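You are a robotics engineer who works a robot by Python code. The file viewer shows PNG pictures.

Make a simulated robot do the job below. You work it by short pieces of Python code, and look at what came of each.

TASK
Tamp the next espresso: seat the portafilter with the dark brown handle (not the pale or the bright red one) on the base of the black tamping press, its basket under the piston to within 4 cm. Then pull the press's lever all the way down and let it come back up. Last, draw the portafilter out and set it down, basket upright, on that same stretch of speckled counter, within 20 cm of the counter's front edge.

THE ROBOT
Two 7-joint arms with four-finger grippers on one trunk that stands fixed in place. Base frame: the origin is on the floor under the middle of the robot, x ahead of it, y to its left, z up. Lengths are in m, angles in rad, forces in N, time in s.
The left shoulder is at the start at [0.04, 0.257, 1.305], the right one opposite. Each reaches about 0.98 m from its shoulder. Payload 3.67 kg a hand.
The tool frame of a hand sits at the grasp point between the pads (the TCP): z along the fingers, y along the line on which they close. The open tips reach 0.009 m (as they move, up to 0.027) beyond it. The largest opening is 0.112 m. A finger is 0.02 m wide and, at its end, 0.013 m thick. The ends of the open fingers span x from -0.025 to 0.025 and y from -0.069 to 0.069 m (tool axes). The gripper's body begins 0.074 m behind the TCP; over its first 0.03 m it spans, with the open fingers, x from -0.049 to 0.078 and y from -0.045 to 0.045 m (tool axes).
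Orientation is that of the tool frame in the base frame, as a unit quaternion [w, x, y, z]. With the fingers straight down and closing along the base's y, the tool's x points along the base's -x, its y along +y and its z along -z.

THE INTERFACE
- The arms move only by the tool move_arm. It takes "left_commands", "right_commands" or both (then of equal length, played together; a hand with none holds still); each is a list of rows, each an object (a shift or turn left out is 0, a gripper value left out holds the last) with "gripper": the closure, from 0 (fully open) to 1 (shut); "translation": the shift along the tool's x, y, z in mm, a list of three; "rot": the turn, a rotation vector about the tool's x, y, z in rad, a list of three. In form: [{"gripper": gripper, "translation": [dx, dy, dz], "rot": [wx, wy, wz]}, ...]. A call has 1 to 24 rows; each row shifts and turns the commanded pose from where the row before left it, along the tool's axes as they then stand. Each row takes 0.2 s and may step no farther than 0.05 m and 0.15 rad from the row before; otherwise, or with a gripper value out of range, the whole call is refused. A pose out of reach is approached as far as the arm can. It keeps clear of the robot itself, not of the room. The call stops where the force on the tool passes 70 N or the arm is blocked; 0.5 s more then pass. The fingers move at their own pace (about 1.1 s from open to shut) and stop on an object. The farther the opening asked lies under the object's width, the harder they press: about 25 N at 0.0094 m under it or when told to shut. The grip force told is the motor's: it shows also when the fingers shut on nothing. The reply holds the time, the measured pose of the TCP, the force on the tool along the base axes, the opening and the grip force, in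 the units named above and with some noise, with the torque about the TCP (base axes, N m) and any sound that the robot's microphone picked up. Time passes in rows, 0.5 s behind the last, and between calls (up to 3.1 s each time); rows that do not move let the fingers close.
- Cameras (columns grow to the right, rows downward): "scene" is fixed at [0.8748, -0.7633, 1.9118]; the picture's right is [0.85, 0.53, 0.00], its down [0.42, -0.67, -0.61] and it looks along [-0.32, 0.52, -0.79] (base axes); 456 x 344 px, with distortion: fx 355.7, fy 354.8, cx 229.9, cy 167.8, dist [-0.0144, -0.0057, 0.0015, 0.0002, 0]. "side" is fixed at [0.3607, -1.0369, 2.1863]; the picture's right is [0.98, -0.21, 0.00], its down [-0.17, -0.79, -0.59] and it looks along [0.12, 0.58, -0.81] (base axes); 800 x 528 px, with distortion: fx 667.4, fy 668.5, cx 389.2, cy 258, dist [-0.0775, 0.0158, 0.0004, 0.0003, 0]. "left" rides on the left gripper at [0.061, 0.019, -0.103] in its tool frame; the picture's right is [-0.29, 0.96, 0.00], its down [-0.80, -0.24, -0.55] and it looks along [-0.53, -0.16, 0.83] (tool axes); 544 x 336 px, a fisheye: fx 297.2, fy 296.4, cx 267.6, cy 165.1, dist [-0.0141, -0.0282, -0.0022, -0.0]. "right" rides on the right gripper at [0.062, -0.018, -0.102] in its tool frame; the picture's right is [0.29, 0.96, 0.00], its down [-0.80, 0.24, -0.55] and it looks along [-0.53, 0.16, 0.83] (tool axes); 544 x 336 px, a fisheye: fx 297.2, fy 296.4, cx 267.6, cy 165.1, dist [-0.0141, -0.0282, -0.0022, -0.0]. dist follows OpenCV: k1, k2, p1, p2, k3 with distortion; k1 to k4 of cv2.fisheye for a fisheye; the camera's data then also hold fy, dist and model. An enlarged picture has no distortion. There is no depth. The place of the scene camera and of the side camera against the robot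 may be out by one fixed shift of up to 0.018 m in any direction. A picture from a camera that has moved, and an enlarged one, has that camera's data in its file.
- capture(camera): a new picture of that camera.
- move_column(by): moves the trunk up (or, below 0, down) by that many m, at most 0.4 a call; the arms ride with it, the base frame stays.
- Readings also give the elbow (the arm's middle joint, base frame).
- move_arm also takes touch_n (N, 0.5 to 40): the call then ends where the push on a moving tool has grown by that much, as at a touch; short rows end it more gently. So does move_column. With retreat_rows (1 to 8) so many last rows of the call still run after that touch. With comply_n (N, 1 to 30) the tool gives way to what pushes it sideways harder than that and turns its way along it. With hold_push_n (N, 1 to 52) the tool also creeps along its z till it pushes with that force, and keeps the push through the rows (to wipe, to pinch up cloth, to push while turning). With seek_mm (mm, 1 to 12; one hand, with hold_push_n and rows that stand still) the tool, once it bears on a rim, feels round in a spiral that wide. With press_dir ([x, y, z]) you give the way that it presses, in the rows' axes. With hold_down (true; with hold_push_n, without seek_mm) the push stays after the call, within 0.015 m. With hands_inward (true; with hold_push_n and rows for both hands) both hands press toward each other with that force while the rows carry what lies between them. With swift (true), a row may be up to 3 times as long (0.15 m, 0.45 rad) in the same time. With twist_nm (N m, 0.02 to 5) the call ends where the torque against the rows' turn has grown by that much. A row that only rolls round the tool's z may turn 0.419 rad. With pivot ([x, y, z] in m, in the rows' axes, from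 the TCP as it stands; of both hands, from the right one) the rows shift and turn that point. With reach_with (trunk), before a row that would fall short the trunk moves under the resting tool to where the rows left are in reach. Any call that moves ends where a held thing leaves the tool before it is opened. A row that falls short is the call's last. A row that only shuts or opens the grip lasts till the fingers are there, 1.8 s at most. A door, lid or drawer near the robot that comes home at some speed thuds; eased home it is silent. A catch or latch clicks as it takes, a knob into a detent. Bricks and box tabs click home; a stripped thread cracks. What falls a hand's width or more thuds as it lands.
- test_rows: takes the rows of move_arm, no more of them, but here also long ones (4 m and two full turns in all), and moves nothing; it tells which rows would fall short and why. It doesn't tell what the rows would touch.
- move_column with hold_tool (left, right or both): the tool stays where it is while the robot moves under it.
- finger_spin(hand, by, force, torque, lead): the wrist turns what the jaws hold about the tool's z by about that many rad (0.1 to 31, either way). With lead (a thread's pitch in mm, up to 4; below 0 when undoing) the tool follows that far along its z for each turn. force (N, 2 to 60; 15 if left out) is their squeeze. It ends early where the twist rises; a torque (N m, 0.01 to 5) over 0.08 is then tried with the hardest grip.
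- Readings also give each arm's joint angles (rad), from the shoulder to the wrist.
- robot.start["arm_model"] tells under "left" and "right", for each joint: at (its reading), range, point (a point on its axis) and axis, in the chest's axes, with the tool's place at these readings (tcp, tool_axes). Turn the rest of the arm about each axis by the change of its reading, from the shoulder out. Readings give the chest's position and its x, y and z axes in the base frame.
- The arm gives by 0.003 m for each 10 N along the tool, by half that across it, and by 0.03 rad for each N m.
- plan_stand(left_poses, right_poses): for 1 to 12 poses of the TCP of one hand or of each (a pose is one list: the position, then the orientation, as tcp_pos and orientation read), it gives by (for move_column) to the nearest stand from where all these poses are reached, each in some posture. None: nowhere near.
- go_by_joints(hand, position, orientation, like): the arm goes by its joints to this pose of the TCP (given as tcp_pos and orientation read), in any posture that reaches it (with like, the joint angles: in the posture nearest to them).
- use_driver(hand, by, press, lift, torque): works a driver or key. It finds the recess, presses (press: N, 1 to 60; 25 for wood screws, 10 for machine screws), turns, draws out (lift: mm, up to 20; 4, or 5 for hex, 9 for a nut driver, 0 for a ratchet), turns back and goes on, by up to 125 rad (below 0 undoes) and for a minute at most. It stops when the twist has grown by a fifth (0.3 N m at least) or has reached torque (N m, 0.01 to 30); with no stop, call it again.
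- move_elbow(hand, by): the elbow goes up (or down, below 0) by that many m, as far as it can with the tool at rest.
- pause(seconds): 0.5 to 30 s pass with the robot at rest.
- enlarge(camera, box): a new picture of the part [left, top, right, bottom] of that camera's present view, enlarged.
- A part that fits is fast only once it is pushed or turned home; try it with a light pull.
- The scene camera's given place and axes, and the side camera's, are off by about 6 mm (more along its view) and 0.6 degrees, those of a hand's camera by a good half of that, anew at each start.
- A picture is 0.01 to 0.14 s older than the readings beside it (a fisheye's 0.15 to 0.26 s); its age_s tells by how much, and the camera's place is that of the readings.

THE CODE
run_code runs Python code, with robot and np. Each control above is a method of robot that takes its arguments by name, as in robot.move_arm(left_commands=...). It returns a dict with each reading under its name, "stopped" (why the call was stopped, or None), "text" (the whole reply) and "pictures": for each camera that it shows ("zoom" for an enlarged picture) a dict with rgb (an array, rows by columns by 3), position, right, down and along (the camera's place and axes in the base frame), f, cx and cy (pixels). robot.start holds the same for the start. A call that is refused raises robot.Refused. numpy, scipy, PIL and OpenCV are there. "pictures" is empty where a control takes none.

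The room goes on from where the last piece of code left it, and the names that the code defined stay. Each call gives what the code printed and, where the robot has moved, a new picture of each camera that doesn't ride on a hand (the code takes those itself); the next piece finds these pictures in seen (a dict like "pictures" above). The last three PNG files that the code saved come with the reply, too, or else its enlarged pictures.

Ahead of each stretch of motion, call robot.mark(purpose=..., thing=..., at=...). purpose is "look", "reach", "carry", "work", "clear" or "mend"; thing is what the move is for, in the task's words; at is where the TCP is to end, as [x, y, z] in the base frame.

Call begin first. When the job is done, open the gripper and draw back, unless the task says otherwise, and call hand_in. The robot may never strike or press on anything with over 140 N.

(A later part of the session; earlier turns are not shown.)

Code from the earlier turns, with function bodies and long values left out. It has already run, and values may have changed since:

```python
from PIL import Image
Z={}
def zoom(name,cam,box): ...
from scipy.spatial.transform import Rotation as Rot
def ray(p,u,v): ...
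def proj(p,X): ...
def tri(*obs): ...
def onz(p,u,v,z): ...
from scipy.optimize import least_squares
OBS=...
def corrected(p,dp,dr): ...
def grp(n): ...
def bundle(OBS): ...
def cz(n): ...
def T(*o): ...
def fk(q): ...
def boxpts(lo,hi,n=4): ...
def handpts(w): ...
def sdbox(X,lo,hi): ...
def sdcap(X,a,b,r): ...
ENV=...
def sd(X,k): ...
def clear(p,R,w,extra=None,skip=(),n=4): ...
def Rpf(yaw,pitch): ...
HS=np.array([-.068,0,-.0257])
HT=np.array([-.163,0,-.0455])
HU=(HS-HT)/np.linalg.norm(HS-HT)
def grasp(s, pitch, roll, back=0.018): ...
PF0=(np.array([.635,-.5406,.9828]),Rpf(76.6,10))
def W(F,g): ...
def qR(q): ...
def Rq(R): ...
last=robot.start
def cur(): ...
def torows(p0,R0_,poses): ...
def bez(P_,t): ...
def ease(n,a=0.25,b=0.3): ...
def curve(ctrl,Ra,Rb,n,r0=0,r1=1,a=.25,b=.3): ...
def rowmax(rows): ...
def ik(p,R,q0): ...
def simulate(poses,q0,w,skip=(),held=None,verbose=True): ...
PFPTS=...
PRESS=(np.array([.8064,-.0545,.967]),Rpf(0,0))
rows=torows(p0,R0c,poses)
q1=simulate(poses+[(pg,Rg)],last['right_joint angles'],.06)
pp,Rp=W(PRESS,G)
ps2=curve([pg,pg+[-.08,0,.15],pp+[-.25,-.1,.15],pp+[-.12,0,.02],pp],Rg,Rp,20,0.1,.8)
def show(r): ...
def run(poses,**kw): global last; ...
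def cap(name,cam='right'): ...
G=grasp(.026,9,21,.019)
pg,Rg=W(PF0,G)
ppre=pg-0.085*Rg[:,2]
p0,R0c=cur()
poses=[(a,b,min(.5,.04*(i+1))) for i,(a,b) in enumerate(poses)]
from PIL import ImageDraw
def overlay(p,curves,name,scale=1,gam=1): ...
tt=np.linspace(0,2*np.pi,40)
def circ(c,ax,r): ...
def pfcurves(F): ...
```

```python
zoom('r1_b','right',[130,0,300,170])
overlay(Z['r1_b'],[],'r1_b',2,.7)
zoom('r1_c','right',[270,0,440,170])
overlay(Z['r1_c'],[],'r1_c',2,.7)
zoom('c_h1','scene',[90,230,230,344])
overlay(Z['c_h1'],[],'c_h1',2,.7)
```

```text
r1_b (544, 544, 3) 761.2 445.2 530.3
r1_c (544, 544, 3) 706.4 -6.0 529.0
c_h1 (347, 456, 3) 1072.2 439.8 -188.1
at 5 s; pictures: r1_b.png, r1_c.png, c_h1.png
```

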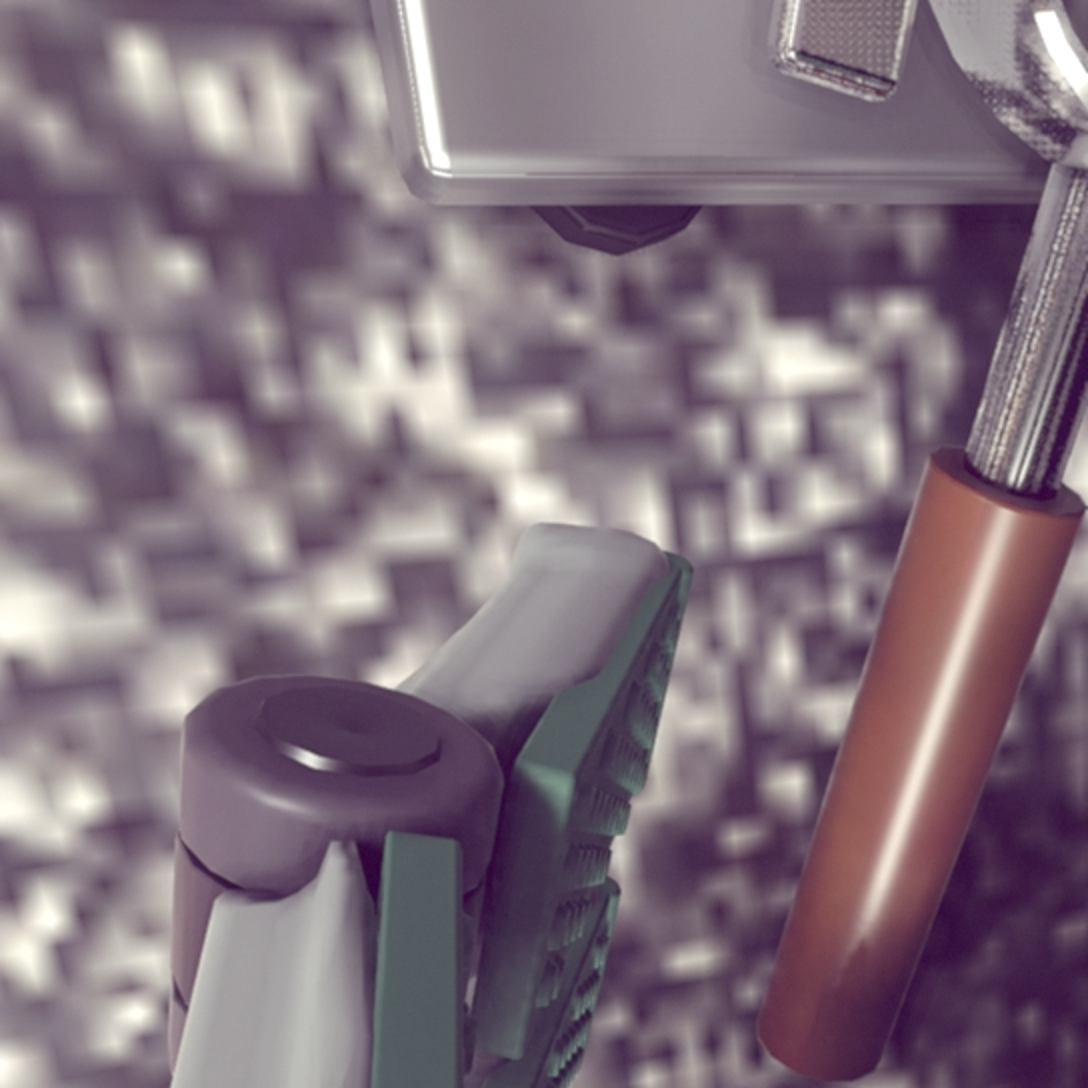

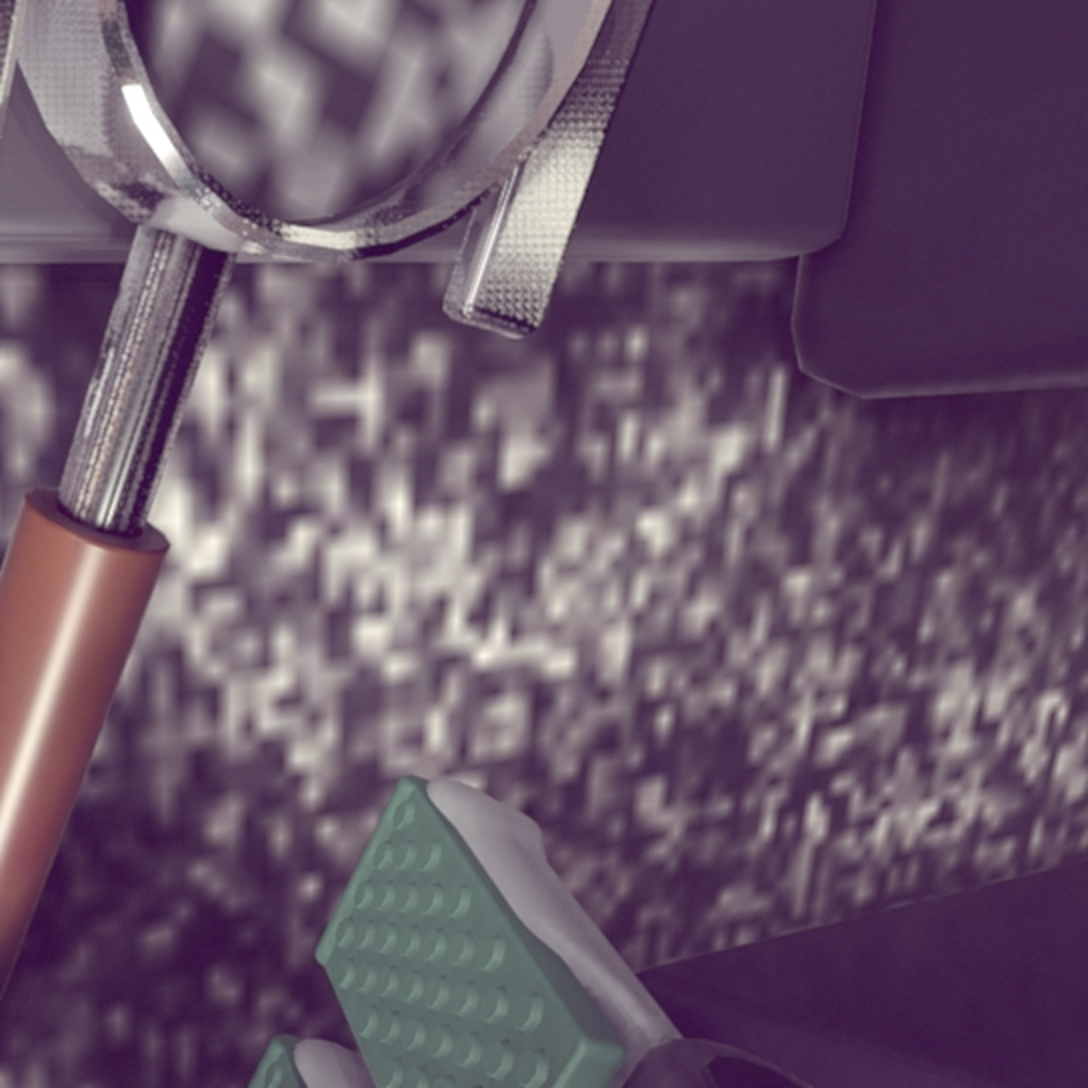

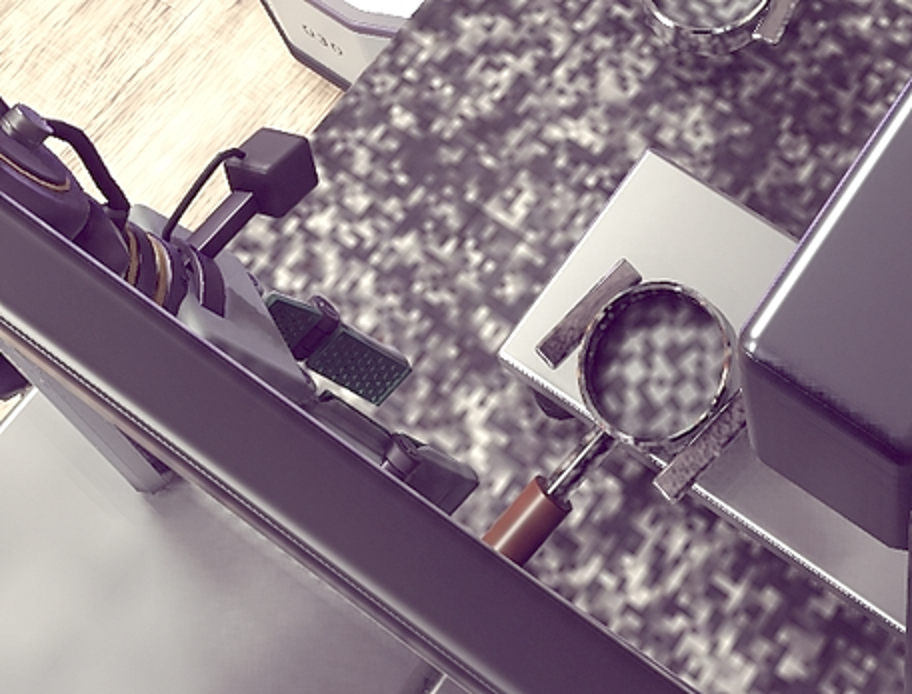

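```python
TOOL={'r':(np.array(robot.start['right_tcp_pos']),qR(robot.start['right_orientation'])),'l':(np.array(robot.start['left_tcp_pos']),qR(robot.start['left_orientation'])),'r1':cur()}
h=lambda n,u,v:(n,(u+.5)/2-.5,(v+.5)/2-.5)
OBS.update({
'scale2':[('s_pf2',166,385),('c_pf2',104,141),h('r1_b',438,174)],
'hstart':[('s_pf2',388,440),('c_pf2',155,279),h('r1_b',1008,484),h('r1_c',96,520)],
'htip':[('s_pf3',390,407),h('r1_a',290,893)],
'skidL_b':[('s_pf2',269,309),('c_pf2',148,143),h('r1_b',842,70)],
'skidL_a':[('s_pf2',266,151),('c_pf2',233,56)],
'skidR_b':[('s_pf2',511,312),('c_pf2',264,274),h('r1_c',500,318)],
'basket':[('s_pf2',388,208),('c_pf2',256,150)],
'pale_basket':[('s_pale',392,358),('c_pale',158,243),('r_pale',123,285)],
'pale_start':[('s_pale',320,243),('c_pale',217,159),('r_pale',287,277)],
'pale_tip':[('s_pale',226,70),('c_pale',286,43),('r_pale',499,281)],
'pl_a':[('s_pale',238,333),('c_pale',110,166),('r_pale',214,184)],
'pl_c':[('s_pale',472,250),('c_pale',268,225),('r_pale',195,382)],
'head_fbr':[('s_lever',254,328),('r_press',258,375),('c_lever',172,220)],
'piston':[('s_lever',282,411),('c_lever',204,297),('r_press',245,270)],
'stop_tfr':[('s_base',385,268),('r_press',132,213)],
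'padL1':[h('r1_b',690,566),h('c_h1',411,371)],
'padL2':[h('r1_b',642,792),h('c_h1',378,405)],
'padR1':[h('r1_c',410,778)],
'padR2':[h('r1_c',320,955)],
})
def bundle2(OBS,prior=None):
    groups=sorted({grp(n) for o in OBS.values() for n,_,_ in o}); names=list(OBS)
    X0=np.array([tri(*[(Z[n],u,v) for n,u,v in OBS[k]])[0] if len(OBS[k])>1 else (lambda o,d:o+.13*d)(*ray(Z[OBS[k][0][0]],*OBS[k][0][1:])) for k in names])
    ng=len(groups)
    def unpack(x):
        sh=x[:3]; C={}
        for i,g in enumerate(groups):
            dp=x[9+6*i:12+6*i].copy(); dr=x[12+6*i:15+6*i].copy()
            if g in('s','c'): dp+=sh
            if g[0]=='r': dp+=TOOL[g][1]@x[3:6]; dr+=TOOL[g][1]@x[6:9]
            C[g]=(dp,dr)
        return C,x[9+6*ng:].reshape(-1,3)
    def res(x):
        C,X=unpack(x); r=list(x[:3]/0.009)+list(x[3:6]/.002)+list(x[6:9]/.004)
        for i,g in enumerate(groups):
            sp,sr=(0.004,0.007) if g in('s','c') else (.002,.004) if g=='l' else (.0006,.002)
            r+=list(x[9+6*i:12+6*i]/sp)+list(x[12+6*i:15+6*i]/sr)
        cache={}
        for k,Xk in zip(names,X):
            for n,u,v in OBS[k]:
                if n not in cache: cache[n]=corrected(Z[n],*C[grp(n)])
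                q=cache[n]; d=np.linalg.norm(Xk-q['position'])
                r+=list((proj(q,Xk)[0]-[u,v])/q['f']*d/0.001)
        if prior: r+=prior(dict(zip(names,X)))
        return np.array(r)
    s=least_squares(res,np.r_[np.zeros(9+6*ng),X0.ravel()],loss='soft_l1',x_scale=0.01)
    C,X=unpack(s.x)
    return C,dict(zip(names,X)),s
def intool(g,X): return TOOL[g][1].T@(X-TOOL[g][0])
def prior(P):
    a,b,c,d=[intool('r1',P[k]) for k in('padL1','padL2','padR1','padR2')]
    M=np.array([1,-1,1])
    return list((a-c*M)/.0005)+list((b-d*M)/.0005)+[(a[0]-.0245)/.001,(a[1]+.0282)/.001,(a[2]-b[2])/.0005,(a[1]-b[1])/.0005]
C,P,s=bundle2(OBS,prior)
print(s.cost,s.x[:9])
for g in C: print(g,C[g])
for k in P: print(k,P[k],[ (n,np.round(proj(cz(n),P[k])[0]-[u,v],1).tolist()) for n,u,v in OBS[k]])
for k in('padL1','padL2','padR1','padR2','hstart','htip'):print(k,intool('r1',P[k]))
```

```text
29.440440668965024 [ 0.005   0.0093  0.0016  0.0002 -0.0043  0.0006  0.001  -0.0022 -0.0027]
c (array([ 0.0056,  0.0097, -0.0007]), array([-0.0039, -0.0078,  0.0032]))
l (array([ 0.0021, -0.0002,  0.001 ]), array([-0.0015, -0.0051, -0.0007]))
r (array([-0.0003, -0.0044, -0.0006]), array([-0.0011, -0.0022,  0.0038]))
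r1 (array([-0.0035,  0.0018, -0.002 ]), array([-0.0029,  0.0015,  0.0015]))
s (array([0.0053, 0.0102, 0.0045]), array([ 0.0027, -0.0009, -0.0014]))
pale_tip [ 0.5124 -0.2063  0.9075] [('s_pale', [-0.2, -0.6]), ('c_pale', [1.2, -0.9]), ('r_pale', [-2.2, -1.5])]
pale_start [ 0.5289 -0.3001  0.9278] [('s_pale', [-0.0, -2.0]), ('c_pale', [-0.1, 0.7]), ('r_pale', [-0.3, -0.7])]
pale_basket [ 0.5402 -0.3674  0.9538] [('s_pale', [0.1, 1.1]), ('c_pale', [0.5, -0.9]), ('r_pale', [-0.3, -0.1])]
tamp_top [ 0.5098 -0.0261  0.9802] [('s_mid', [-1.6, -0.4]), ('c_mid', [-0.3, 1.1]), ('l_a', [0.7, 1.2])]
tamp_base [ 0.5106 -0.026   0.9102] [('s_mid', [0.1, -0.0]), ('c_mid', [-0.6, 0.0]), ('l_a', [0.3, -0.5]), ('r_b', [-0.3, 0.7])]
base_fl [0.633  0.0092 0.9108] [('s_mid', [-0.4, -0.7]), ('c_mid', [0.3, 0.4]), ('l_a', [-0.5, -0.2])]
base_fr [ 0.6327 -0.1187  0.9088] [('s_mid', [3.6, 1.7]), ('c_mid', [0.2, -1.1]), ('l_a', [-0.3, 0.3]), ('r_b', [1.0, -0.7])]
scale1 [ 0.5612 -0.449   0.9238] [('s_pf2', [-4.2, -0.5]), ('c_pf', [0.1, 0.8]), ('r_a', [-0.1, 0.6])]
scale2 [ 0.5625 -0.5672  0.9262] [('s_pf2', [0.5, 1.2]), ('c_pf2', [-0.4, -0.1]), ('r1_b', [0.2, -1.5])]
piston [ 0.8112 -0.0563  1.0182] [('s_lever', [-0.6, -0.9]), ('c_lever', [-0.4, 1.8]), ('r_press', [0.4, 0.4])]
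knock_fl [ 0.675  -0.1981  1.0092] [('s_mid', [-1.4, 4.5]), ('c_mid', [2.6, -1.0]), ('r_a', [-0.1, 0.8]), ('r_b', [-0.4, -0.3])]
red_basket [0.9845 0.1598 0.9514] [('s_lever', [1.5, 6.6]), ('c_press', [-0.0, -0.3]), ('r_b', [0.4, 0.1])]
lever_tip [ 0.7114 -0.098   1.2033] [('s_lever', [-0.0, -0.3]), ('c_lever', [-0.1, 0.2])]
lever_start [ 0.787  -0.1026  1.1623] [('s_lever', [-0.3, -2.1]), ('c_lever', [-0.5, 1.3])]
hub [ 0.8415 -0.1052  1.1233] [('s_lever', [0.1, 0.2]), ('c_lever', [0.1, -0.2])]
basket [ 0.64   -0.5456  0.9851] [('s_pf2', [0.5, 0.9]), ('c_pf2', [0.2, -0.7])]
hstart [ 0.626  -0.6063  0.9459] [('s_pf2', [-0.0, -3.3]), ('c_pf2', [1.0, -0.1]), ('r1_b', [-1.2, 1.3]), ('r1_c', [-0.5, 2.7])]
skidL_a [ 0.6064 -0.517   0.9839] [('s_pf2', [0.2, 0.3]), ('c_pf2', [0.1, -0.2])]
skidL_b [ 0.5947 -0.5661  0.9728] [('s_pf2', [0.3, 0.3]), ('c_pf2', [0.1, -0.4]), ('r1_b', [-0.1, 0.3])]
skidR_b [ 0.6712 -0.5843  0.9743] [('s_pf2', [-0.2, 0.2]), ('c_pf2', [0.2, -0.2]), ('r1_c', [0.1, 0.3])]
htip [ 0.6064 -0.6897  0.9109] [('s_pf3', [0.8, -0.5]), ('r1_a', [-0.9, 0.3])]
pl_a [ 0.4903 -0.3421  0.9466] [('s_pale', [1.2, 0.8]), ('c_pale', [-1.3, 0.0]), ('r_pale', [1.8, 0.7])]
pl_c [ 0.5795 -0.3266  0.9474] [('s_pale', [0.5, -0.3]), ('c_pale', [0.4, -0.4]), ('r_pale', [-0.6, -0.9])]
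head_fbr [ 0.7839 -0.0795  1.0964] [('s_lever', [0.7, 0.1]), ('r_press', [0.1, -0.1]), ('c_lever', [-0.2, -0.2])]
stop_tfr [ 0.8477 -0.099   0.9644] [('s_base', [-0.0, -1.8]), ('r_press', [-0.7, -0.7])]
padL1 [ 0.5624 -0.6088  1.0115] [('r1_b', [1.8, -0.9]), ('c_h1', [-0.5, -0.0])]
padL2 [ 0.5579 -0.6264  1.0052] [('r1_b', [1.1, -5.6]), ('c_h1', [-0.7, 0.7])]
padR1 [ 0.6124 -0.6282  1.0304] [('r1_c', [-0.6, 0.3])]
padR2 [ 0.6078 -0.646   1.024 ] [('r1_c', [0.6, -0.5])]
padL1 [ 0.0247 -0.0284  0.022 ]
padL2 [ 0.0054 -0.0284  0.0219]
padR1 [0.0247 0.0284 0.022 ]
padR2 [0.0054 0.0284 0.0219]
hstart [0.0201 0.0048 0.107 ]
htip [-0.0723  0.0046  0.112 ]
at 5 s; pictures: none, as the robot has not moved
```

```python
def shift_env(keys,d):
    for k in keys:
        e=ENV[k];ENV[k]=(e[0],list(np.array(e[1])+d),list(np.array(e[2])+d))+tuple(e[3:])
shift_env(['pbase','stop','head','piston','rod','lever','knock','tamper'],np.array([.0045,-.002,-.001]))
shift_env(['tray','mach','machlow','wand','knob','rail','grinder','scale','paleh','paleb'],np.array([.004,-.004,0]))
HT=HS-.094*HU
d=P['hstart']-P['htip'];yaw=np.degrees(np.arctan2(d[1],d[0]));print(yaw)
R_=Rpf(yaw,11);PF0=(P['hstart']-R_@HS,R_);print(PF0[0],P['basket'],PF0[0]+R_@HT)
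PRESS=(np.array([.811,-.0563,.966]),Rpf(0,0))
G=grasp(.026,9,21,.018)
pg,Rg=W(PF0,G);print(pg,clear(pg,Rg,.056))
p0,R0c=cur()
poses=curve([p0,pg-.04*Rg[:,2],pg],R0c,Rg,6,0,.6,.2,.5)
robot.mark(purpose='reach',thing='portafilter with the dark brown handle',at=pg.tolist())
run(poses)
cap('r2_full');TOOL['r2']=cur()
```

```text
76.78816204753325
[ 0.6402 -0.5461  0.9841] [ 0.64   -0.5456  0.9851] [ 0.6062 -0.6906  0.9095]
[ 0.613  -0.6337  0.9516] [(0.007, 'fing', 'counter'), (0.0221, 'wrist', 'mach'), (0.0246, 'fing', 'tray'), (0.0249, 'fing', 'scale')]
stopped None t 6.7 tcp [0.6111, -0.6324, 0.9502] F [-0.2, -0.1, 0.8] M [-0.01, 0.01, 0.01] w 0.0563 gf 0.0 
 q [0.529, 1.248, -0.59, 1.216, -1.48, 1.052, -1.536] elb [0.1268, -0.5844, 1.2068] chest [0.0048, -0.0034, 1.3047]
 err [-0.0019  0.0013 -0.0014] [-0.2933 -0.3426 -0.0229]
at 7 s; pictures: scene, side, r2_full.png
```

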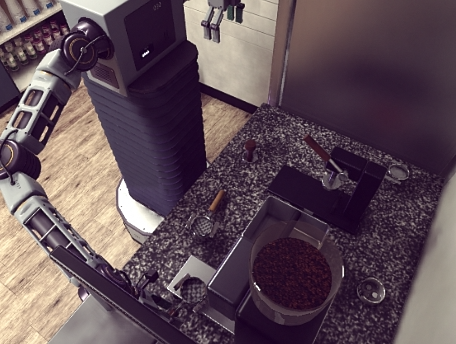

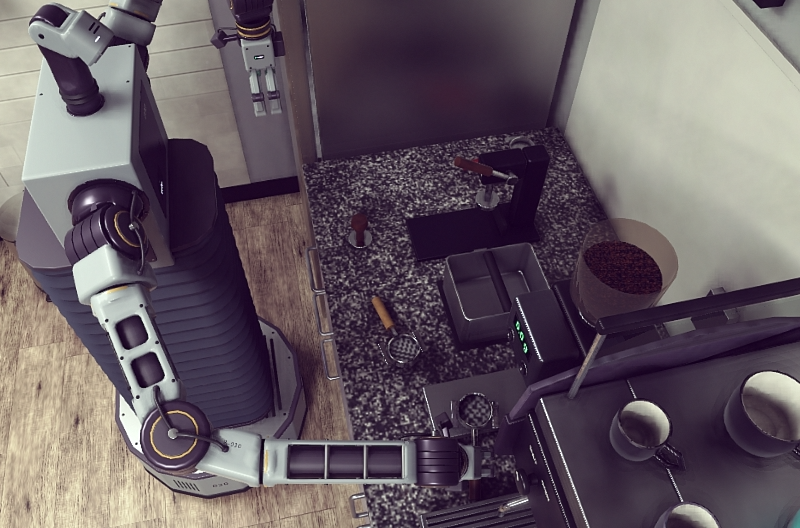

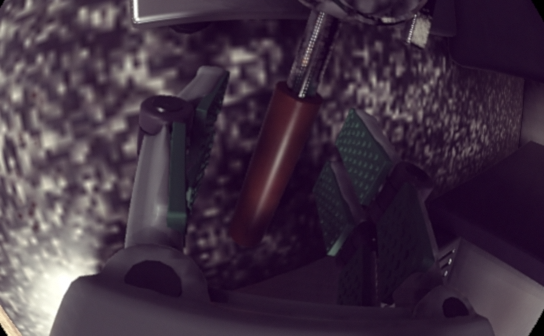

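```python
MOUNT=s.x[3:9].copy()
def hz(n):
    g=grp(n);R=TOOL[g][1];return corrected(Z[n],R@MOUNT[:3],R@MOUNT[3:])
zoom('r2_a','right',[170,20,420,270])
p,R=cur()
pads=[(np.array([[.0247,sg*.0284,.022],[.0054,sg*.0284,.022]])@R.T+p,'yellow') for sg in(1,-1)]
overlay(hz('r2_a'),pfcurves(PF0)+pads,'r2_a',2,.6)
print(intool('r2',P['hstart']),intool('r2',P['htip']))
```

```text
r2_a (544, 544, 3) 533.6 203.0 323.0
[0.0258 0.0025 0.0159] [-0.0667  0.0025  0.0198]
at 7 s; pictures: r2_a.png
```

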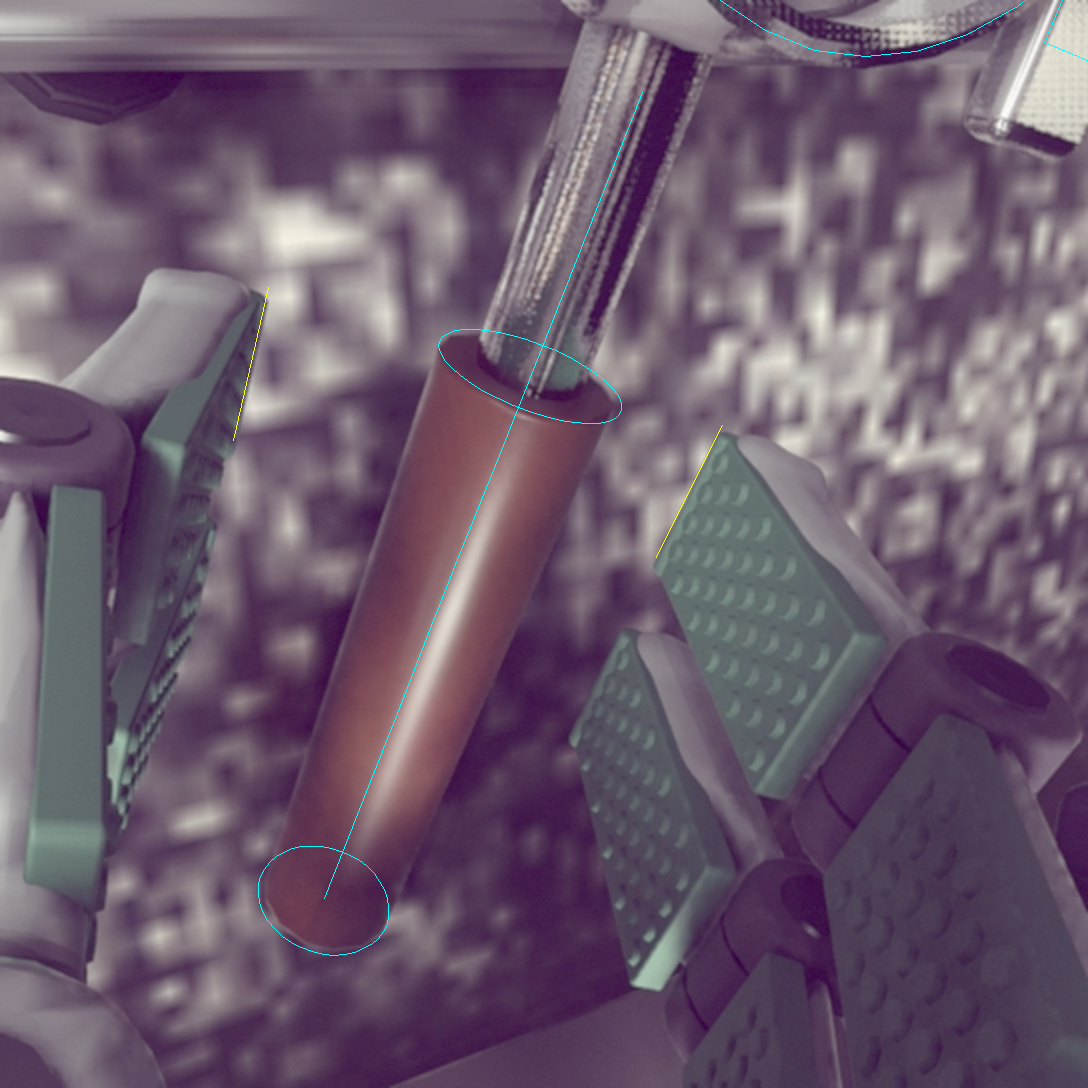

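```python
robot.mark(purpose='reach',thing='portafilter with the dark brown handle',at=pg.tolist())
last=robot.move_arm(right_commands=[{'translation':[0,2.2,0],'gripper':.7},{'gripper':1.0},{'gripper':1.0}]);show(last)
cap('r3_full');TOOL['r3']=cur()
zoom('r3_a','right',[170,20,420,270])
p,R=cur();w=last['right_width']
pads=[(np.array([[.0247,sg*w/2,.026],[.0054,sg*w/2,.026]])@R.T+p,'yellow') for sg in(1,-1)]
overlay(hz('r3_a'),pfcurves(PF0)+pads,'r3_a',2,.6)
print(intool('r3',P['hstart']),intool('r3',P['htip']))
```

```text
stopped None t 7.5 tcp [0.6142, -0.6332, 0.9513] F [-0.3, 1.2, 0.8] M [-0.01, -0.01, 0.08] w 0.0215 gf 24.3 
 q [0.539, 1.239, -0.59, 1.204, -1.482, 1.061, -1.545] elb [0.132, -0.579, 1.2058] chest [0.0048, -0.0032, 1.3047]
r3_a (544, 544, 3) 533.6 203.0 323.0
[ 0.0254 -0.0008  0.0158] [-0.0672 -0.0008  0.0195]
at 8 s; pictures: scene, side, r3_full.png, r3_a.png
```

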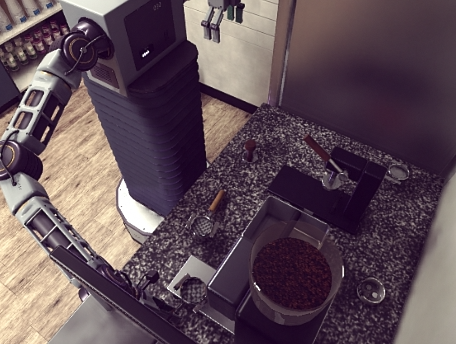

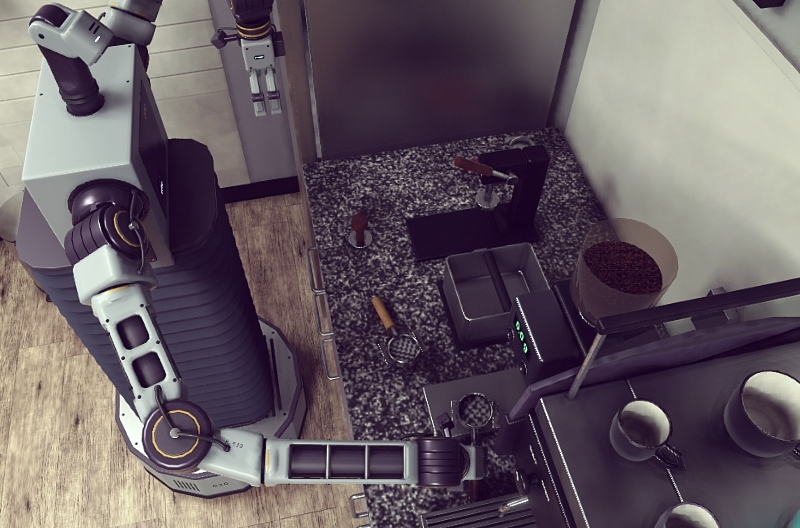

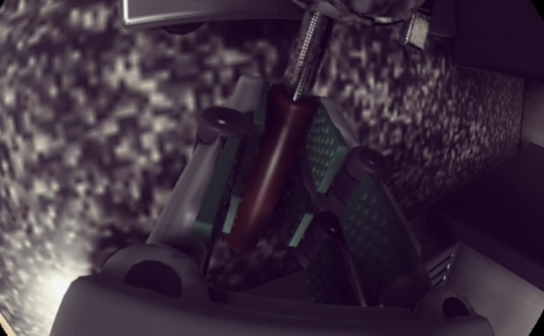

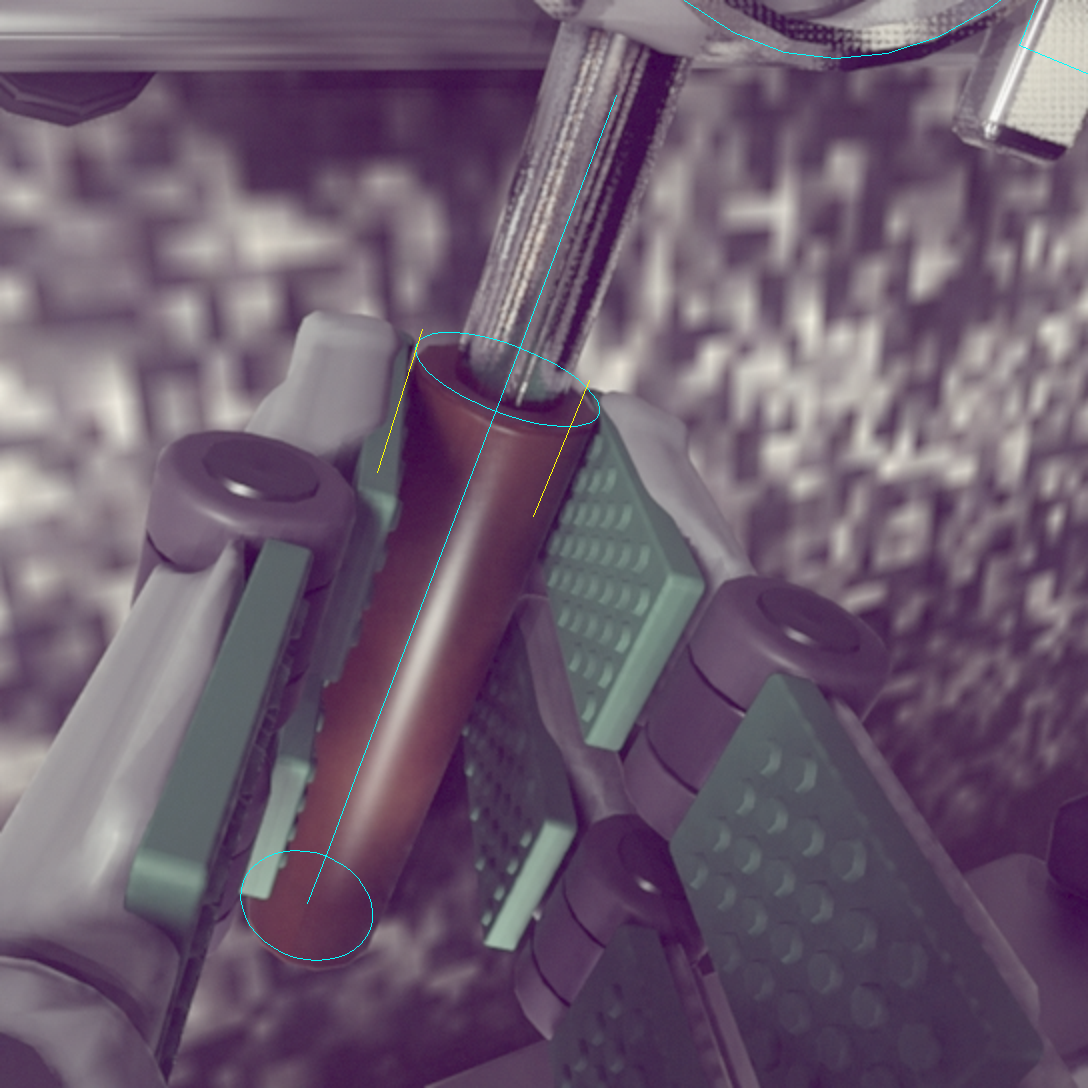

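```python
p,R=cur()
PF0b=(PF0[0]+R[:,1]*0.0008,PF0[1])
G=(PF0b[1].T@(p-PF0b[0]),PF0b[1].T@R)
PRE=(PRESS[0]+[-.08,0,.014],Rpf(0,0))
a=PF0b[0];b=PRE[0]
fp=curve([a,a+[-.02,0,.075],a+[-.10,.03,.13],[.53,-.25,1.12],[.58,-.07,1.07],b+[-.07,0,.01],b],PF0b[1],PRE[1],24,0.06,.88,.15,.22)
poses=[W(f,G) for f in fp]
rows=torows(p,R,poses);print(rowmax(rows))
simulate(poses,last['right_joint angles'],.022,held=G)
print(robot.test_rows(right_commands=rows)['text'])
```

```text
(np.float64(40.22939668775299), np.float64(0.10148414121192703))
0 [ 0.612 -0.633  0.96 ] [ 0.56  1.23 -0.59  1.2  -1.49  1.08 -1.53] err0.000 elb [ 0.13 -0.58  1.21] [(0.0071, 'pf', 'counter'), (0.0108, 'pf', 'scale')]
1 [ 0.605 -0.631  0.975] [ 0.54  1.27 -0.58  1.25 -1.47  1.08 -1.51] err0.000 elb [ 0.12 -0.59  1.22] [(0.0171, 'pf', 'tray'), (0.022, 'wrist', 'mach')]
2 [ 0.593 -0.624  0.995] [ 0.5   1.35 -0.57  1.34 -1.44  1.06 -1.45] err0.000 elb [ 0.11 -0.6   1.24] [(0.0245, 'pf', 'tray'), (0.0336, 'wrist', 'mach')]
3 [ 0.574 -0.605  1.017] [ 0.42  1.48 -0.56  1.5  -1.4   0.99 -1.31] err0.000 elb [ 0.08 -0.61  1.27] [(0.044, 'pf', 'tray'), (0.0512, 'pf', 'grinder')]
4 [ 0.555 -0.577  1.033] [ 0.37  1.61 -0.57  1.67 -1.39  0.9  -1.13] err0.000 elb [ 0.07 -0.61  1.31] [(0.0633, 'pf', 'grinder'), (0.072, 'pf', 'tray')]
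5 [ 0.539 -0.545  1.045] [ 0.35  1.7  -0.59  1.82 -1.45  0.85 -0.91] err0.000 elb [ 0.05 -0.61  1.34] [(0.0727, 'pf', 'grinder'), (0.0772, 'pf', 'paleb')]
6 [ 0.525 -0.511  1.053] [ 0.34  1.75 -0.57  1.95 -1.56  0.84 -0.66] err0.000 elb [ 0.05 -0.61  1.36] [(0.0658, 'pf', 'paleb'), (0.0796, 'pf', 'grinder')]
7 [ 0.513 -0.474  1.058] [ 0.33  1.75 -0.53  2.07 -1.7   0.89 -0.39] err0.000 elb [ 0.05 -0.61  1.36] [(0.0589, 'pf', 'paleb'), (0.0788, 'fing', 'paleb')]
8 [ 0.503 -0.436  1.061] [ 0.31  1.69 -0.47  2.17 -1.85  1.02 -0.15] err0.000 elb [ 0.06 -0.61  1.34] [(0.0567, 'pf', 'paleb'), (0.0671, 'fing', 'paleb')]
9 [ 0.496 -0.397  1.063] [ 0.3   1.53 -0.4   2.24 -2.    1.25  0.04] err0.000 elb [ 0.08 -0.61  1.29] [(0.06, 'pf', 'paleb'), (0.0643, 'fing', 'paleb')]
10 [ 0.491 -0.357  1.063] [ 0.38  1.3  -0.42  2.28 -2.15  1.51  0.18] err0.000 elb [ 0.11 -0.59  1.22] [(0.0674, 'fing', 'paleb'), (0.0683, 'pf', 'paleb')]
11 [ 0.488 -0.317  1.061] [ 0.49  1.11 -0.52  2.29 -2.28  1.73  0.31] err0.000 elb [ 0.14 -0.57  1.17] [(0.0733, 'fing', 'paleb'), (0.0754, 'pf', 'paleb')]
12 [ 0.489 -0.277  1.058] [ 0.58  0.94 -0.63  2.27 -2.38  1.89  0.43] err0.000 elb [ 0.18 -0.53  1.13] [(0.0692, 'pf', 'knock'), (0.0827, 'fing', 'paleb')]
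13 [ 0.492 -0.238  1.053] [ 0.7   0.82 -0.77  2.21 -2.42  1.99  0.59] err0.000 elb [ 0.22 -0.5   1.12] [(0.0606, 'pf', 'knock'), (0.0949, 'fing', 'paleh')]
14 [ 0.498 -0.199  1.046] [ 0.91  0.77 -1.02  2.14 -2.34  1.99  0.81] err0.001 elb [ 0.26 -0.48  1.15] [(0.0499, 'pf', 'knock'), (0.0764, 'wrist', 'lefthand')]
15 [ 0.507 -0.162  1.038] [ 1.04  0.68 -1.18  2.03 -2.28  1.99  0.97] err0.000 elb [ 0.3  -0.46  1.17] [(0.0441, 'pf', 'knock'), (0.0533, 'wrist', 'lefthand')]
16 [ 0.52  -0.128  1.027] [ 1.11  0.57 -1.26  1.91 -2.25  1.99  1.08] err0.000 elb [ 0.32 -0.42  1.17] [(0.0383, 'pf', 'knock'), (0.0512, 'wrist', 'lefthand')]
17 [ 0.537 -0.098  1.014] [ 1.13  0.46 -1.29  1.78 -2.25  1.99  1.13] err0.000 elb [ 0.34 -0.39  1.17] [(0.024, 'fing', 'tamper'), (0.0488, 'pf', 'knock')]
18 [ 0.558 -0.073  1.   ] [ 1.13  0.36 -1.3   1.63 -2.27  1.97  1.15] err0.000 elb [ 0.35 -0.35  1.17] [(0.0046, 'fing', 'tamper'), (0.0241, 'pf', 'tamper')]
19 [ 0.58  -0.06   0.987] [ 1.14  0.29 -1.32  1.51 -2.29  1.93  1.12] err0.000 elb [ 0.36 -0.33  1.17] [(0.0097, 'pf', 'tamper'), (0.015, 'fing', 'tamper')]
20 [ 0.6   -0.053  0.976] [ 1.15  0.25 -1.33  1.41 -2.3   1.89  1.09] err0.000 elb [ 0.36 -0.32  1.17] [(0.0091, 'pf', 'tamper'), (0.0244, 'pf', 'pbase')]
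21 [ 0.616 -0.051  0.97 ] [ 1.16  0.22 -1.33  1.34 -2.31  1.86  1.05] err0.000 elb [ 0.36 -0.3   1.17] [(0.0178, 'pf', 'pbase'), (0.0182, 'pf', 'tamper')]
22 [ 0.628 -0.05   0.966] [ 1.17  0.2  -1.34  1.28 -2.32  1.83  1.03] err0.000 elb [ 0.36 -0.3   1.17] [(0.0144, 'pf', 'pbase'), (0.0208, 'fing', 'pbase')]
23 [ 0.636 -0.05   0.965] [ 1.18  0.18 -1.34  1.24 -2.32  1.82  1.01] err0.000 elb [ 0.37 -0.29  1.18] [(0.013, 'pf', 'pbase'), (0.0194, 'fing', 'pbase')]
every row is in reach
at 8 s; pictures: scene, side
```

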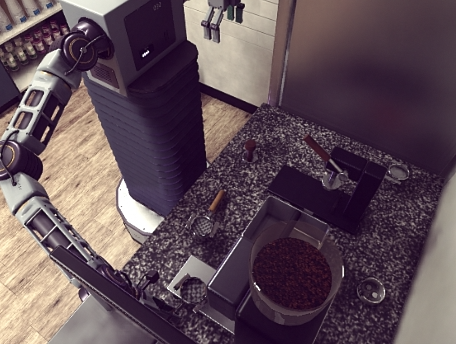

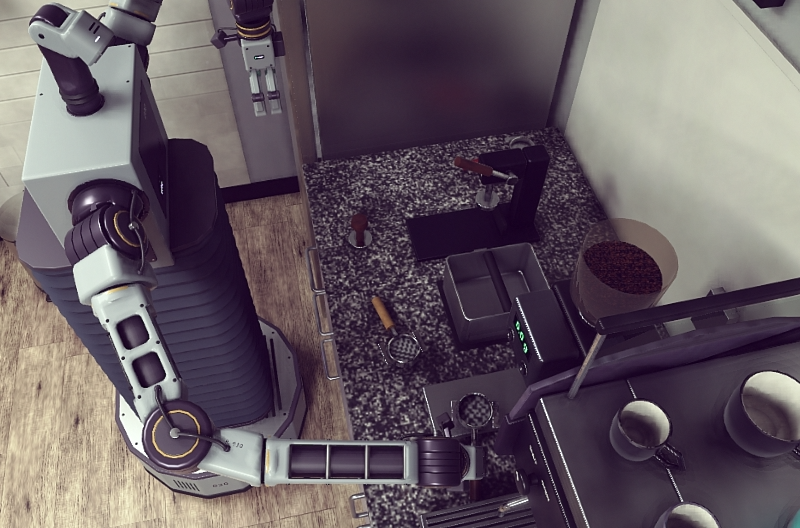

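```python
from scipy.interpolate import CubicSpline
def spl(wps,n,a=.15,b=.22):
    # wps: list of [x,y,z, extra...]; sampled evenly by length with easing
    W_=np.array(wps,float);d=np.r_[0,np.cumsum(np.linalg.norm(np.diff(W_[:,:3],axis=0),axis=1))]
    cs=CubicSpline(d,W_,bc_type='natural');ts=np.linspace(0,d[-1],500);X=cs(ts)
    L=np.r_[0,np.cumsum(np.linalg.norm(np.diff(X[:,:3],axis=0),axis=1))];L/=L[-1]
    return [cs(np.interp(s_,L,ts)) for s_ in ease(n,a,b)]
PRE=(PRESS[0]+[-.075,0,.016],Rpf(0,0))
wp=[list(a)+[76.8,11],[.628,-.538,1.03,75,9],[.585,-.45,1.078,66,3],[.575,-.29,1.09,46,0],[.635,-.135,1.075,23,0],[.705,-.068,1.03,7,0],list(PRE[0])+[0,0]]
fp=[(x[:3],Rpf(x[3],x[4])) for x in spl(wp,24)]
poses=[W(f,G) for f in fp]
rows=torows(p,R,poses);print(rowmax(rows))
simulate(poses,last['right_joint angles'],.022,held=G)
print(robot.test_rows(right_commands=rows)['text'])
```

```text
(np.float64(37.577273509174404), np.float64(0.0849433213830472))
0 [ 0.612 -0.633  0.96 ] [ 0.56  1.24 -0.59  1.21 -1.5   1.07 -1.52] err0.000 elb [ 0.13 -0.58  1.21] [(0.0081, 'pf', 'counter'), (0.011, 'pf', 'scale')]
1 [ 0.607 -0.631  0.977] [ 0.55  1.28 -0.59  1.26 -1.5   1.08 -1.48] err0.000 elb [ 0.12 -0.59  1.22] [(0.0168, 'pf', 'tray'), (0.0206, 'wrist', 'mach')]
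2 [ 0.598 -0.625  1.001] [ 0.53  1.35 -0.58  1.35 -1.5   1.07 -1.4 ] err0.000 elb [ 0.11 -0.6   1.24] [(0.0222, 'pf', 'tray'), (0.0305, 'wrist', 'mach')]
3 [ 0.582 -0.606  1.026] [ 0.49  1.45 -0.58  1.51 -1.51  1.04 -1.25] err0.000 elb [ 0.09 -0.61  1.26] [(0.0401, 'pf', 'tray'), (0.0419, 'pf', 'grinder')]
4 [ 0.564 -0.579  1.043] [ 0.46  1.55 -0.59  1.67 -1.55  1.   -1.08] err0.000 elb [ 0.07 -0.61  1.29] [(0.0546, 'pf', 'grinder'), (0.0687, 'pf', 'tray')]
5 [ 0.548 -0.548  1.054] [ 0.45  1.62 -0.59  1.81 -1.61  0.99 -0.89] err0.000 elb [ 0.06 -0.61  1.31] [(0.0662, 'pf', 'grinder'), (0.0799, 'pf', 'paleb')]
6 [ 0.533 -0.516  1.062] [ 0.45  1.65 -0.59  1.93 -1.7   1.02 -0.69] err0.000 elb [ 0.06 -0.61  1.33] [(0.066, 'pf', 'paleb'), (0.0757, 'pf', 'grinder')]
7 [ 0.522 -0.481  1.068] [ 0.45  1.64 -0.56  2.04 -1.79  1.09 -0.5 ] err0.000 elb [ 0.06 -0.61  1.32] [(0.0584, 'pf', 'paleb'), (0.0792, 'pf', 'knock')]
8 [ 0.513 -0.445  1.072] [ 0.46  1.58 -0.54  2.12 -1.89  1.21 -0.33] err0.000 elb [ 0.07 -0.61  1.3 ] [(0.0572, 'pf', 'paleb'), (0.0757, 'fing', 'paleb')]
9 [ 0.507 -0.408  1.074] [ 0.48  1.46 -0.52  2.18 -2.    1.37 -0.17] err0.000 elb [ 0.09 -0.61  1.27] [(0.0613, 'pf', 'paleb'), (0.0704, 'fing', 'paleb')]
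10 [ 0.505 -0.371  1.075] [ 0.53  1.31 -0.53  2.22 -2.11  1.54 -0.04] err0.000 elb [ 0.12 -0.59  1.23] [(0.0717, 'fing', 'paleb'), (0.0721, 'pf', 'paleb')]
11 [ 0.505 -0.333  1.075] [ 0.6   1.15 -0.59  2.23 -2.2   1.7   0.08] err0.000 elb [ 0.15 -0.57  1.19] [(0.0745, 'pf', 'knock'), (0.0767, 'pf', 'paleb')]
12 [ 0.508 -0.296  1.074] [ 0.67  1.01 -0.66  2.22 -2.29  1.83  0.19] err0.000 elb [ 0.18 -0.55  1.16] [(0.0681, 'pf', 'knock'), (0.0834, 'pf', 'paleb')]
13 [ 0.514 -0.259  1.072] [ 0.73  0.87 -0.73  2.18 -2.36  1.93  0.29] err0.000 elb [ 0.22 -0.51  1.14] [(0.0598, 'pf', 'knock'), (0.0952, 'fing', 'paleb')]
14 [ 0.523 -0.223  1.069] [ 0.82  0.77 -0.83  2.12 -2.39  1.99  0.42] err0.000 elb [ 0.25 -0.49  1.14] [(0.0479, 'pf', 'knock'), (0.1031, 'wrist', 'lefthand')]
15 [ 0.535 -0.188  1.064] [ 0.95  0.7  -0.99  2.03 -2.36  1.99  0.57] err0.000 elb [ 0.28 -0.46  1.15] [(0.0446, 'pf', 'knock'), (0.0762, 'wrist', 'lefthand')]
16 [ 0.551 -0.154  1.057] [ 1.04  0.6  -1.1   1.92 -2.34  1.99  0.7 ] err0.000 elb [ 0.31 -0.43  1.16] [(0.0476, 'pf', 'knock'), (0.0642, 'wrist', 'lefthand')]
17 [ 0.57  -0.123  1.048] [ 1.09  0.5  -1.15  1.79 -2.34  1.99  0.79] err0.000 elb [ 0.33 -0.4   1.17] [(0.0569, 'pf', 'knock'), (0.0714, 'wrist', 'lefthand')]
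18 [ 0.59  -0.095  1.034] [ 1.1   0.39 -1.17  1.64 -2.37  1.98  0.85] err0.000 elb [ 0.35 -0.36  1.16] [(0.0543, 'fing', 'tamper'), (0.0634, 'pf', 'knock')]
19 [ 0.608 -0.075  1.017] [ 1.11  0.3  -1.19  1.51 -2.4   1.96  0.89] err0.000 elb [ 0.35 -0.33  1.16] [(0.0419, 'pf', 'tamper'), (0.0474, 'pf', 'piston')]
20 [ 0.621 -0.064  0.999] [ 1.11  0.24 -1.2   1.4  -2.42  1.93  0.91] err0.000 elb [ 0.36 -0.31  1.16] [(0.0319, 'pf', 'piston'), (0.0348, 'pf', 'tamper')]
21 [ 0.631 -0.057  0.984] [ 1.1   0.2  -1.2   1.32 -2.43  1.9   0.93] err0.000 elb [ 0.36 -0.3   1.16] [(0.0226, 'pf', 'piston'), (0.0324, 'pf', 'pbase')]
22 [ 0.637 -0.053  0.973] [ 1.1   0.17 -1.21  1.26 -2.44  1.88  0.94] err0.000 elb [ 0.36 -0.29  1.16] [(0.0211, 'pf', 'piston'), (0.0215, 'pf', 'pbase')]
23 [ 0.641 -0.05   0.967] [ 1.1   0.15 -1.21  1.22 -2.45  1.87  0.94] err0.000 elb [ 0.36 -0.28  1.15] [(0.015, 'pf', 'pbase'), (0.0201, 'fing', 'pbase')]
every row is in reach
at 8 s; pictures: scene, side
```

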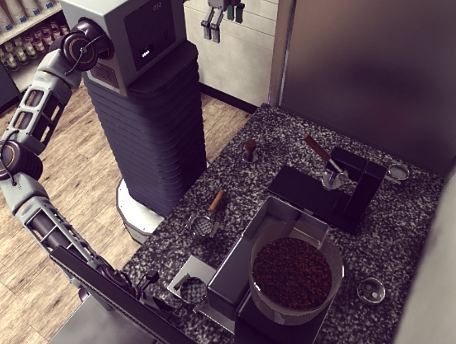

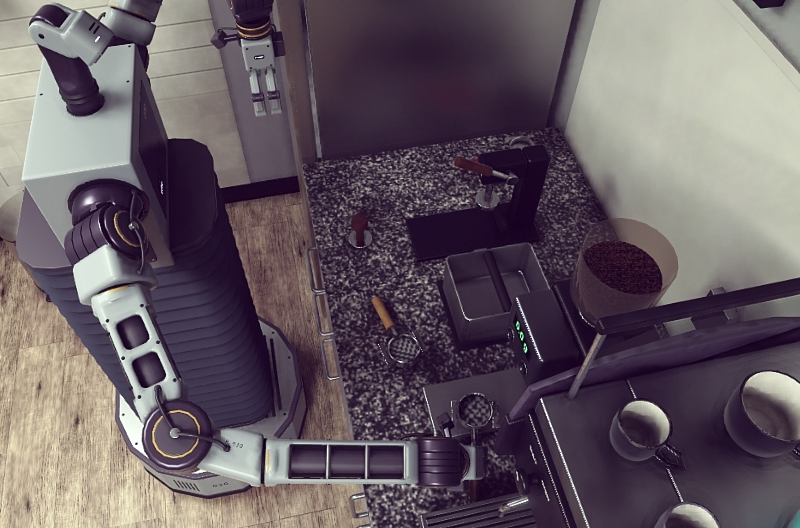

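```python
wp=[list(a)+[76.8,11],[.628,-.538,1.03,75,9],[.583,-.45,1.078,66,3],[.575,-.29,1.088,46,0],[.630,-.135,1.07,22,0],[.688,-.071,1.032,7,0],[.718,-.058,1.005,1,0]]
fp=[(x[:3],Rpf(x[3],x[4])) for x in spl(wp,24,.18,.22)]
poses=[W(f,G) for f in fp]
print(rowmax(torows(p,R,poses)))
cl=[]
for e in poses[2:]:
    Rf=e[1]@G[1].T; pf=e[0]-Rf@G[0]; cl.append(clear(e[0],e[1],.022,{'pf':(PFPTS@Rf.T+pf,0)},(),1)[0])
print(sorted(cl)[:4])
robot.mark(purpose='carry',thing='portafilter with the dark brown handle',at=W(PRESS,G)[0].tolist())
run(poses)
cap('r4_full');TOOL['r4']=cur()
def pfnow():
    p,R=cur();Rf=R@G[1].T;return (p-Rf@G[0],Rf)
F=pfnow();print(F)
zoom('s_h4','side',[370,160,540,272]);overlay(cz('s_h4'),pfcurves(F)+[(circ(P['piston'],[0,0,1],.027),'yellow')],'s_h4',1,.7)
zoom('c_h4','scene',[255,130,365,213]);overlay(cz('c_h4'),pfcurves(F)+[(circ(P['piston'],[0,0,1],.027),'yellow')],'c_h4',2,.7)
zoom('r4_a','right',[170,0,440,270]);overlay(hz('r4_a'),pfcurves(F),'r4_a',2,.6)
```

```text
(np.float64(37.19610578592756), np.float64(0.08729828153022369))
[(0.0199, 'pf', 'tray'), (0.0251, 'pf', 'tamper'), (0.0258, 'pf', 'tamper'), (0.0263, 'pf', 'tamper')]
stopped None t 12.8 tcp [0.6226, -0.0532, 0.9906] F [0.0, -1.0, -4.3] M [0.05, 0.28, -0.01] w 0.0214 gf 24.9 
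 q [1.335, 0.264, -1.515, 1.37, -2.093, 1.777, 1.107] elb [0.378, -0.3169, 1.2287] chest [0.0067, 0.0015, 1.3059]
 err [-0.      0.0004  0.0007] [0.3794 0.5652 0.2144]
(array([ 0.7182, -0.0574,  1.0048]), array([[ 0.9997, -0.0212,  0.0099],
       [ 0.0212,  0.9998, -0.0066],
       [-0.0097,  0.0068,  0.9999]]))
s_h4 (525, 800, 3) 3114.6 91.0 459.3
c_h4 (347, 456, 3) 1470.0 -103.8 158.5
r4_a (544, 544, 3) 462.5 181.8 345.4
at 13 s; pictures: scene, side, s_h4.png, c_h4.png, r4_a.png
```

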